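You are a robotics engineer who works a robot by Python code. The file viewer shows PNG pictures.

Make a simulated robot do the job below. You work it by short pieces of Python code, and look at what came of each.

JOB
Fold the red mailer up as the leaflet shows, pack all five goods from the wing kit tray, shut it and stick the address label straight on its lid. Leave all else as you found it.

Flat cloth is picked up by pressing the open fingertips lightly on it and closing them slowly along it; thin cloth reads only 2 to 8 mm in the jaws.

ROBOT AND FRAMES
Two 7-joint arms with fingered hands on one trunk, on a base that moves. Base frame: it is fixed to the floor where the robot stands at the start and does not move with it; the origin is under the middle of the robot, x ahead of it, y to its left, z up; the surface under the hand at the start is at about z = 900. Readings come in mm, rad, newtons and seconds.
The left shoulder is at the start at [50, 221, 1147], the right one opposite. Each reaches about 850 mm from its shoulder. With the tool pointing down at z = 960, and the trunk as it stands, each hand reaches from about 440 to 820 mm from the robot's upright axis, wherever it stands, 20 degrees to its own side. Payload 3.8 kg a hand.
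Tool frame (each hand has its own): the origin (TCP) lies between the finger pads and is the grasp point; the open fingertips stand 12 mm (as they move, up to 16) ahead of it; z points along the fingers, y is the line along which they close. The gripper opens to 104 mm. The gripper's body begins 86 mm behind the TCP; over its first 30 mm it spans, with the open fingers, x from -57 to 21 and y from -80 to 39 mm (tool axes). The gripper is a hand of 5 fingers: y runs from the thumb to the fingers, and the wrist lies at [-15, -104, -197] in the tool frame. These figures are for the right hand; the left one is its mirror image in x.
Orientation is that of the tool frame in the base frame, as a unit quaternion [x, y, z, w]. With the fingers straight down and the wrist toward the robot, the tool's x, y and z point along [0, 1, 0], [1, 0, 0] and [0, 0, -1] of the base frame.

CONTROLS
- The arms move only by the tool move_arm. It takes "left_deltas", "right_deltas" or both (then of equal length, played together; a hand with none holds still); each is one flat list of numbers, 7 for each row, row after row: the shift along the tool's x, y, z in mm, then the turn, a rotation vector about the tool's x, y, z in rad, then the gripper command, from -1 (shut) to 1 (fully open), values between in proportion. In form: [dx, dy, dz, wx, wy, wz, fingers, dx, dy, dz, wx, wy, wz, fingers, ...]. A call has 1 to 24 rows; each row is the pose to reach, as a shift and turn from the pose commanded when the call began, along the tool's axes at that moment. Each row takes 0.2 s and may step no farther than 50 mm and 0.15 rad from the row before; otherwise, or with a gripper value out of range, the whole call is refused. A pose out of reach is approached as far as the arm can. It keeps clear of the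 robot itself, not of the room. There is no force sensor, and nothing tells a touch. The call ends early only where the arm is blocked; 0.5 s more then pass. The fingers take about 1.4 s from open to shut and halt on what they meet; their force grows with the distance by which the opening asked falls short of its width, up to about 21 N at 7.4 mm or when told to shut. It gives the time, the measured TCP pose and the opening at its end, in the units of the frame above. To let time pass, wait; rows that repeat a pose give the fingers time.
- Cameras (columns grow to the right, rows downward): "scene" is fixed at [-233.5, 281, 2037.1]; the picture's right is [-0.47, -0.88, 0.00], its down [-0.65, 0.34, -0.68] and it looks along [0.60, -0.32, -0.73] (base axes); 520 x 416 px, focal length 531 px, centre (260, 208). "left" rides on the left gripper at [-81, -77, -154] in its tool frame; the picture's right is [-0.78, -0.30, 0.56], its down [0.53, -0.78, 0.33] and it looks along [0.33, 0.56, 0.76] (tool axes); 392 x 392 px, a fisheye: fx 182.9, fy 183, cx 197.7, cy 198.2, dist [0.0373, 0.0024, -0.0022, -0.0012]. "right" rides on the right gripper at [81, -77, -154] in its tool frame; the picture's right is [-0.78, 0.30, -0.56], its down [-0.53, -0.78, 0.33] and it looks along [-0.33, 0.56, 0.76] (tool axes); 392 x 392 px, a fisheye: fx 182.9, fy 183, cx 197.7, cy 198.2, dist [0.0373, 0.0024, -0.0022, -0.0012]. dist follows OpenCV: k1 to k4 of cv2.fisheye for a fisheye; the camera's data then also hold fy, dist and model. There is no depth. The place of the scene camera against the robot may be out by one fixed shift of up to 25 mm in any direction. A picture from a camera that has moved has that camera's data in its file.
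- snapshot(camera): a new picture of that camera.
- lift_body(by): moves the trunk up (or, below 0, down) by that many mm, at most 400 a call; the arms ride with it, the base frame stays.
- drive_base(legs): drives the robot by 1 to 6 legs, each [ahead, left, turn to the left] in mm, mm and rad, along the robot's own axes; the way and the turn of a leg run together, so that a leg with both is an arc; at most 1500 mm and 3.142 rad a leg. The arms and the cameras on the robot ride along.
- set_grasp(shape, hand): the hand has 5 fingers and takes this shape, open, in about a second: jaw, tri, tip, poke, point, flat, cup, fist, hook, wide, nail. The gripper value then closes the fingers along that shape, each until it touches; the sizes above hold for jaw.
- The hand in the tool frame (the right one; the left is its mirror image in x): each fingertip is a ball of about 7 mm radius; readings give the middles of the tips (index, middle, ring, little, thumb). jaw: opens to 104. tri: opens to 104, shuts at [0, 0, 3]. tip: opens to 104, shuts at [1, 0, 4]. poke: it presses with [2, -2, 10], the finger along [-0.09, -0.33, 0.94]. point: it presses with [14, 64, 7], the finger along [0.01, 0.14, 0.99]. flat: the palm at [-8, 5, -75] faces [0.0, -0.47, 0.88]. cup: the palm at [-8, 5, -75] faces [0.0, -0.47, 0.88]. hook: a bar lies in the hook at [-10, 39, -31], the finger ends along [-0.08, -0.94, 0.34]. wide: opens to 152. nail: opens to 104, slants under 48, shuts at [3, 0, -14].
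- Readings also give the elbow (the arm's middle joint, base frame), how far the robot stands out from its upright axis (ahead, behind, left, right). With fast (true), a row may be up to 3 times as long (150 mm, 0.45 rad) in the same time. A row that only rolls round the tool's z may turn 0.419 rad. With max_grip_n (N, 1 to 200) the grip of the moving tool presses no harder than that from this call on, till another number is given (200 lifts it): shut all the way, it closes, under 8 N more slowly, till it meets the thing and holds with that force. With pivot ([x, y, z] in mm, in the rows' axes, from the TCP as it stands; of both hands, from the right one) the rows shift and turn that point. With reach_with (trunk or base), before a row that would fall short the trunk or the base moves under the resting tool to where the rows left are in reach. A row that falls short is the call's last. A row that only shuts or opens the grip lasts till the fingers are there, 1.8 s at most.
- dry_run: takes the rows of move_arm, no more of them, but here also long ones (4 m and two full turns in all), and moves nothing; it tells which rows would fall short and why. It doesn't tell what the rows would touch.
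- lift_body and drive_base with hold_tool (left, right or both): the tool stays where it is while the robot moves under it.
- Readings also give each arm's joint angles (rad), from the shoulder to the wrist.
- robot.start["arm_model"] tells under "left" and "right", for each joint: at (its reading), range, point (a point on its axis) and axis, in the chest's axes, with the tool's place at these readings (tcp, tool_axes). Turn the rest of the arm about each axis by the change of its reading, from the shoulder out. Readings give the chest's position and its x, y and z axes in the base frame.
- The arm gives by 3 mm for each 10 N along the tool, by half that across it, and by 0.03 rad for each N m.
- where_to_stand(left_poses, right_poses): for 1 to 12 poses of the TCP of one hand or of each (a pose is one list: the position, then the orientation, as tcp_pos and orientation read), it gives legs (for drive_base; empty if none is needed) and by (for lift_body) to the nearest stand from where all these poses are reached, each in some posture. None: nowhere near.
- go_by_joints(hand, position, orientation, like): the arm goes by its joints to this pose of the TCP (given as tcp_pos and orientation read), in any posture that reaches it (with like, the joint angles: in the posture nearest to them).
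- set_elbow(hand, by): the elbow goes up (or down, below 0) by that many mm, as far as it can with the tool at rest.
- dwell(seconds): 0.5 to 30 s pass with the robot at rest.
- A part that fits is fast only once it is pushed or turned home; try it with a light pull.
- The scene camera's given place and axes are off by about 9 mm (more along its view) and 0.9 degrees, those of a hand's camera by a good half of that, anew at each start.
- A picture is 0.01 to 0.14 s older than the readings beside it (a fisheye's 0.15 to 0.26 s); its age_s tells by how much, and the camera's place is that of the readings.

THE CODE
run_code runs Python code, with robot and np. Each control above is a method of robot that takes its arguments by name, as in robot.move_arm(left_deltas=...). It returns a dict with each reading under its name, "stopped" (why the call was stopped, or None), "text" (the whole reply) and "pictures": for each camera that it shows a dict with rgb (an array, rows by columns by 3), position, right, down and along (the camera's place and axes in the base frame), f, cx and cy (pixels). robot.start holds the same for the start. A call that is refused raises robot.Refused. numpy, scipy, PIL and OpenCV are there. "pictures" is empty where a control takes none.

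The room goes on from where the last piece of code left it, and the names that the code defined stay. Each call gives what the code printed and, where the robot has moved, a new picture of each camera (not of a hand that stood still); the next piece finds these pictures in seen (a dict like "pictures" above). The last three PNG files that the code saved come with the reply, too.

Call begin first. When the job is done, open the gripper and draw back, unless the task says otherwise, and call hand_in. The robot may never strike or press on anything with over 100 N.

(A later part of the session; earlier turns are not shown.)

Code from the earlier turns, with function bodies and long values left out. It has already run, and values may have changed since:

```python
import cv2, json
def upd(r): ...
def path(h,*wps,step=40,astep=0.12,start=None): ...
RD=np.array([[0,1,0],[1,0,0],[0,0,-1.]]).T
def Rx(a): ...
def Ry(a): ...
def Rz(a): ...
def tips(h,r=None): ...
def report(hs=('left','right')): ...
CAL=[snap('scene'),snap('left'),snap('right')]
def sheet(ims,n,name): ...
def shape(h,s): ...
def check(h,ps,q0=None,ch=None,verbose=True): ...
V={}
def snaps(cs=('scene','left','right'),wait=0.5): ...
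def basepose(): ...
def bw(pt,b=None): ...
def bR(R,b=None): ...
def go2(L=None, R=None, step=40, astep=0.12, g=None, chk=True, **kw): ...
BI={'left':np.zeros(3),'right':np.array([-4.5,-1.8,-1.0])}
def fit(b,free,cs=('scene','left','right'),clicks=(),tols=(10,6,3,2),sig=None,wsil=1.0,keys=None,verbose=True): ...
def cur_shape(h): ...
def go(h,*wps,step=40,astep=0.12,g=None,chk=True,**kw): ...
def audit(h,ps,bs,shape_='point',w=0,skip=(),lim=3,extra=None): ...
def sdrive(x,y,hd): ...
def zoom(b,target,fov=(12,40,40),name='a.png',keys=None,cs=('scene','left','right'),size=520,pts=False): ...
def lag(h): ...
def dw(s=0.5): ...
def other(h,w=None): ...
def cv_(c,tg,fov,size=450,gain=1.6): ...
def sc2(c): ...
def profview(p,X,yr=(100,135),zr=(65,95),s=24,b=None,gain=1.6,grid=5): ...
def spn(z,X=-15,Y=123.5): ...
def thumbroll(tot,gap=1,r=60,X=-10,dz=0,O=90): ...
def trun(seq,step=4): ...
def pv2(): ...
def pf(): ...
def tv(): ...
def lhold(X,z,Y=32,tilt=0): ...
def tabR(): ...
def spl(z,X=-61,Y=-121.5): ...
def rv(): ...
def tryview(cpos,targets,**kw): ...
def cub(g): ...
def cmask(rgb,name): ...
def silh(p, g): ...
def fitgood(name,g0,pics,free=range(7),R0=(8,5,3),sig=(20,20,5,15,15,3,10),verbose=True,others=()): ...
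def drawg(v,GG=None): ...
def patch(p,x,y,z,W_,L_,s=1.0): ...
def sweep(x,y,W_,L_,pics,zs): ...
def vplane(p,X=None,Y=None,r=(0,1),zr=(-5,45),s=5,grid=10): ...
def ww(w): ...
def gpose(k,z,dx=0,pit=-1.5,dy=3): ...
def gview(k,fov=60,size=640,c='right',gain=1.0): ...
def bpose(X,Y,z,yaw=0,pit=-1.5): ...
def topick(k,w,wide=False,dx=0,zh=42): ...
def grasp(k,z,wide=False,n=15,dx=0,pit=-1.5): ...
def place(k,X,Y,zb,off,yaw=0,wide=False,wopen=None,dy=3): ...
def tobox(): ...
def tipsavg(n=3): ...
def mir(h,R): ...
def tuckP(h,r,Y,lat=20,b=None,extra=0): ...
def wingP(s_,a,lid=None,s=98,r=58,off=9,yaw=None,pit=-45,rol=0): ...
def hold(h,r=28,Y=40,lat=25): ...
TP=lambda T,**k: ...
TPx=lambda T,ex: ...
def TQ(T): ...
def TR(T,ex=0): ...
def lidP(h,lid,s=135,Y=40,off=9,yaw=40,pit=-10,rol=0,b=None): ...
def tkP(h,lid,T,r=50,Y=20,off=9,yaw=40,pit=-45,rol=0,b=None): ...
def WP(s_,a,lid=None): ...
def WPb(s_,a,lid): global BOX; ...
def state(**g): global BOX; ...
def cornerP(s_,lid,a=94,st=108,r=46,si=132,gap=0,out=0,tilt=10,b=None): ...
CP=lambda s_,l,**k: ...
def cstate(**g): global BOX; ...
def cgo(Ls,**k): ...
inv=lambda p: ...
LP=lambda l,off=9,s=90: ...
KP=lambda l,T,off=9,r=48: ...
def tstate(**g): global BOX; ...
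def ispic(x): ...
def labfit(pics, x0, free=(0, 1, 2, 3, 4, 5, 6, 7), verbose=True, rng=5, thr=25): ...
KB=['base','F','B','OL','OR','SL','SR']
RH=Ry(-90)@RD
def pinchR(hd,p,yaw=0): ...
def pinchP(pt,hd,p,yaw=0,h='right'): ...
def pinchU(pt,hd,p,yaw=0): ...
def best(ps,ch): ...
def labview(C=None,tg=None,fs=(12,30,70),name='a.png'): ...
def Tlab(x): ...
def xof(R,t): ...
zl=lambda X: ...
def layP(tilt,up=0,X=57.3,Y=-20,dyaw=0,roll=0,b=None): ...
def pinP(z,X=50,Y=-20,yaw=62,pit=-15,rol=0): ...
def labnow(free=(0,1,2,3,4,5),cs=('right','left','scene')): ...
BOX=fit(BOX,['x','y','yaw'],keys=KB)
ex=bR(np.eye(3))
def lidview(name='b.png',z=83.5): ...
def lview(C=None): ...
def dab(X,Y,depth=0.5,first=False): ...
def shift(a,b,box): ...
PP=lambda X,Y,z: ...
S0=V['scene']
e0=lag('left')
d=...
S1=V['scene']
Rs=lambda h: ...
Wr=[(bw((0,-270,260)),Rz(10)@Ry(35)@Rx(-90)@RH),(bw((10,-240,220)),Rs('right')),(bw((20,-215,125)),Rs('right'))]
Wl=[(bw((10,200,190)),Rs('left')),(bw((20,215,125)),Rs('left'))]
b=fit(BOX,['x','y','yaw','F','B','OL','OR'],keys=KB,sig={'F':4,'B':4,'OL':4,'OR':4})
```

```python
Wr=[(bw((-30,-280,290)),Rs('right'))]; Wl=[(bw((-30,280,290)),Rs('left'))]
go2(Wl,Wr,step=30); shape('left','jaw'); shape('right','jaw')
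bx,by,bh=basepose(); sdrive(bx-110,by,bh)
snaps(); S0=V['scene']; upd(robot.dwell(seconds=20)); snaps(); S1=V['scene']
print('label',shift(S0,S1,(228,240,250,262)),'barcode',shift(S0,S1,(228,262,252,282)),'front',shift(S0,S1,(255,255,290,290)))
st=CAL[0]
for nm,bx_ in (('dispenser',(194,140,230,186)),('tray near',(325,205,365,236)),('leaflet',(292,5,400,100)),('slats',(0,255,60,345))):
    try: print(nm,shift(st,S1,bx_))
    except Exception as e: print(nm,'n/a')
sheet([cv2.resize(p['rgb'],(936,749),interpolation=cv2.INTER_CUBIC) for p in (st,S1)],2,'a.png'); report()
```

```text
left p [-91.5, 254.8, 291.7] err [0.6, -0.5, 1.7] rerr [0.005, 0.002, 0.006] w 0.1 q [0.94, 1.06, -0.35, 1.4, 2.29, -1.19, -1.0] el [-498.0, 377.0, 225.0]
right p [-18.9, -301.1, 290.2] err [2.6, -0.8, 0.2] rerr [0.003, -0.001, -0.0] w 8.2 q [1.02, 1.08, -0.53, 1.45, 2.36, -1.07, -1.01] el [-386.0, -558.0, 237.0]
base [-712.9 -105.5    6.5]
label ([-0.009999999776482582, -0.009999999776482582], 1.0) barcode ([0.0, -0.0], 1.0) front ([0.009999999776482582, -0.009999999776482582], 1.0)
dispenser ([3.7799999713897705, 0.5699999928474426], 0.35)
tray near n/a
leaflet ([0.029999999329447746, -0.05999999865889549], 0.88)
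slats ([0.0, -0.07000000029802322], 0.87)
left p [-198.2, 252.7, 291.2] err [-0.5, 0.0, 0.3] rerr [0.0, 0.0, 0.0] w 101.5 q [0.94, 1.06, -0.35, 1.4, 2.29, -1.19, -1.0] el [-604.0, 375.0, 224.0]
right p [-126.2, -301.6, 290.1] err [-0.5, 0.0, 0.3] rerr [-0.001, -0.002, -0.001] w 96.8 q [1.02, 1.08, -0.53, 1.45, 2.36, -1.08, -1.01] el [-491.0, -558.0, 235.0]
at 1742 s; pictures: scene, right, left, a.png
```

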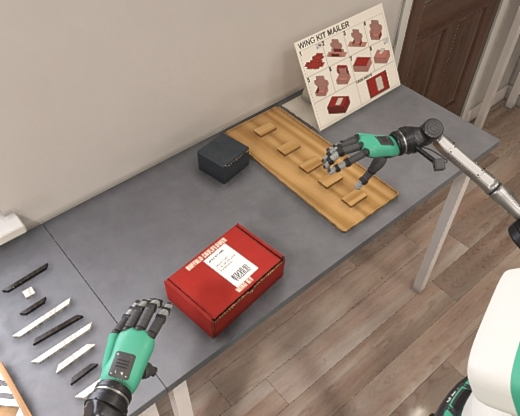

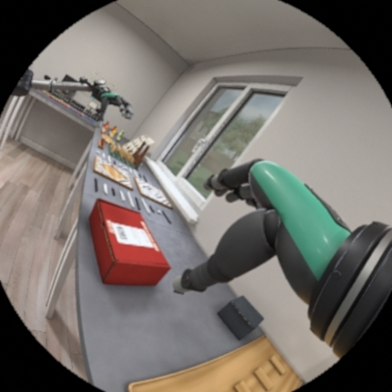

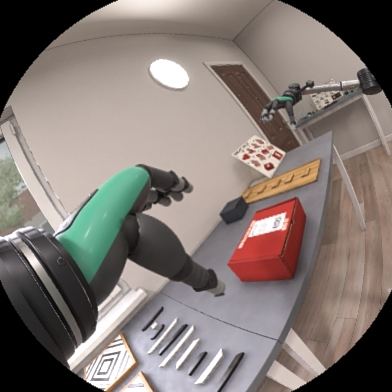

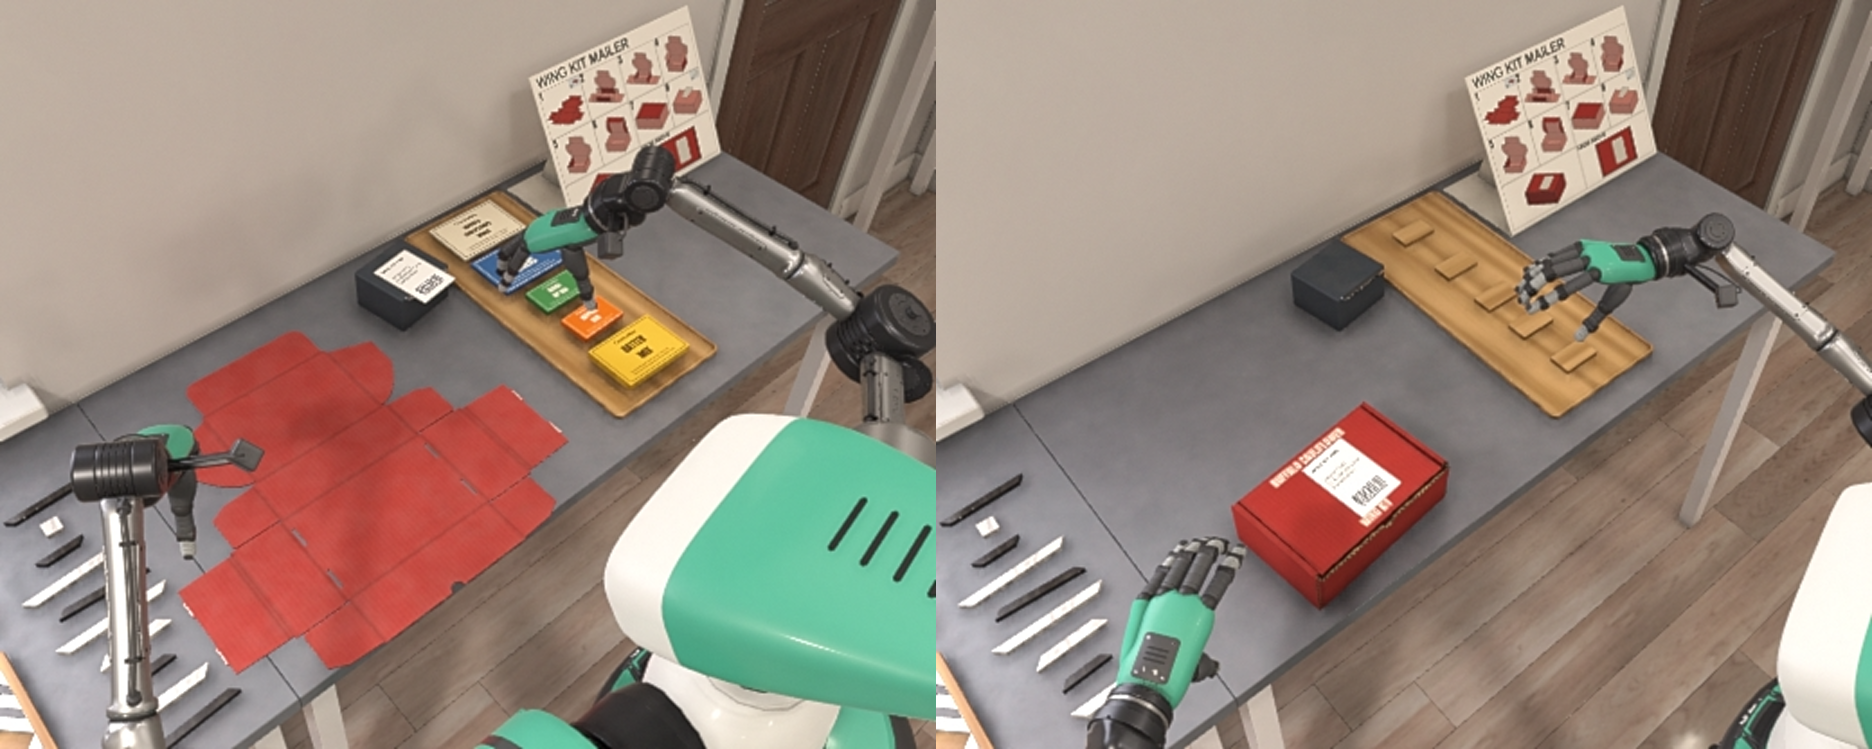

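Request:
hand_in()

```text
Handed in.
```

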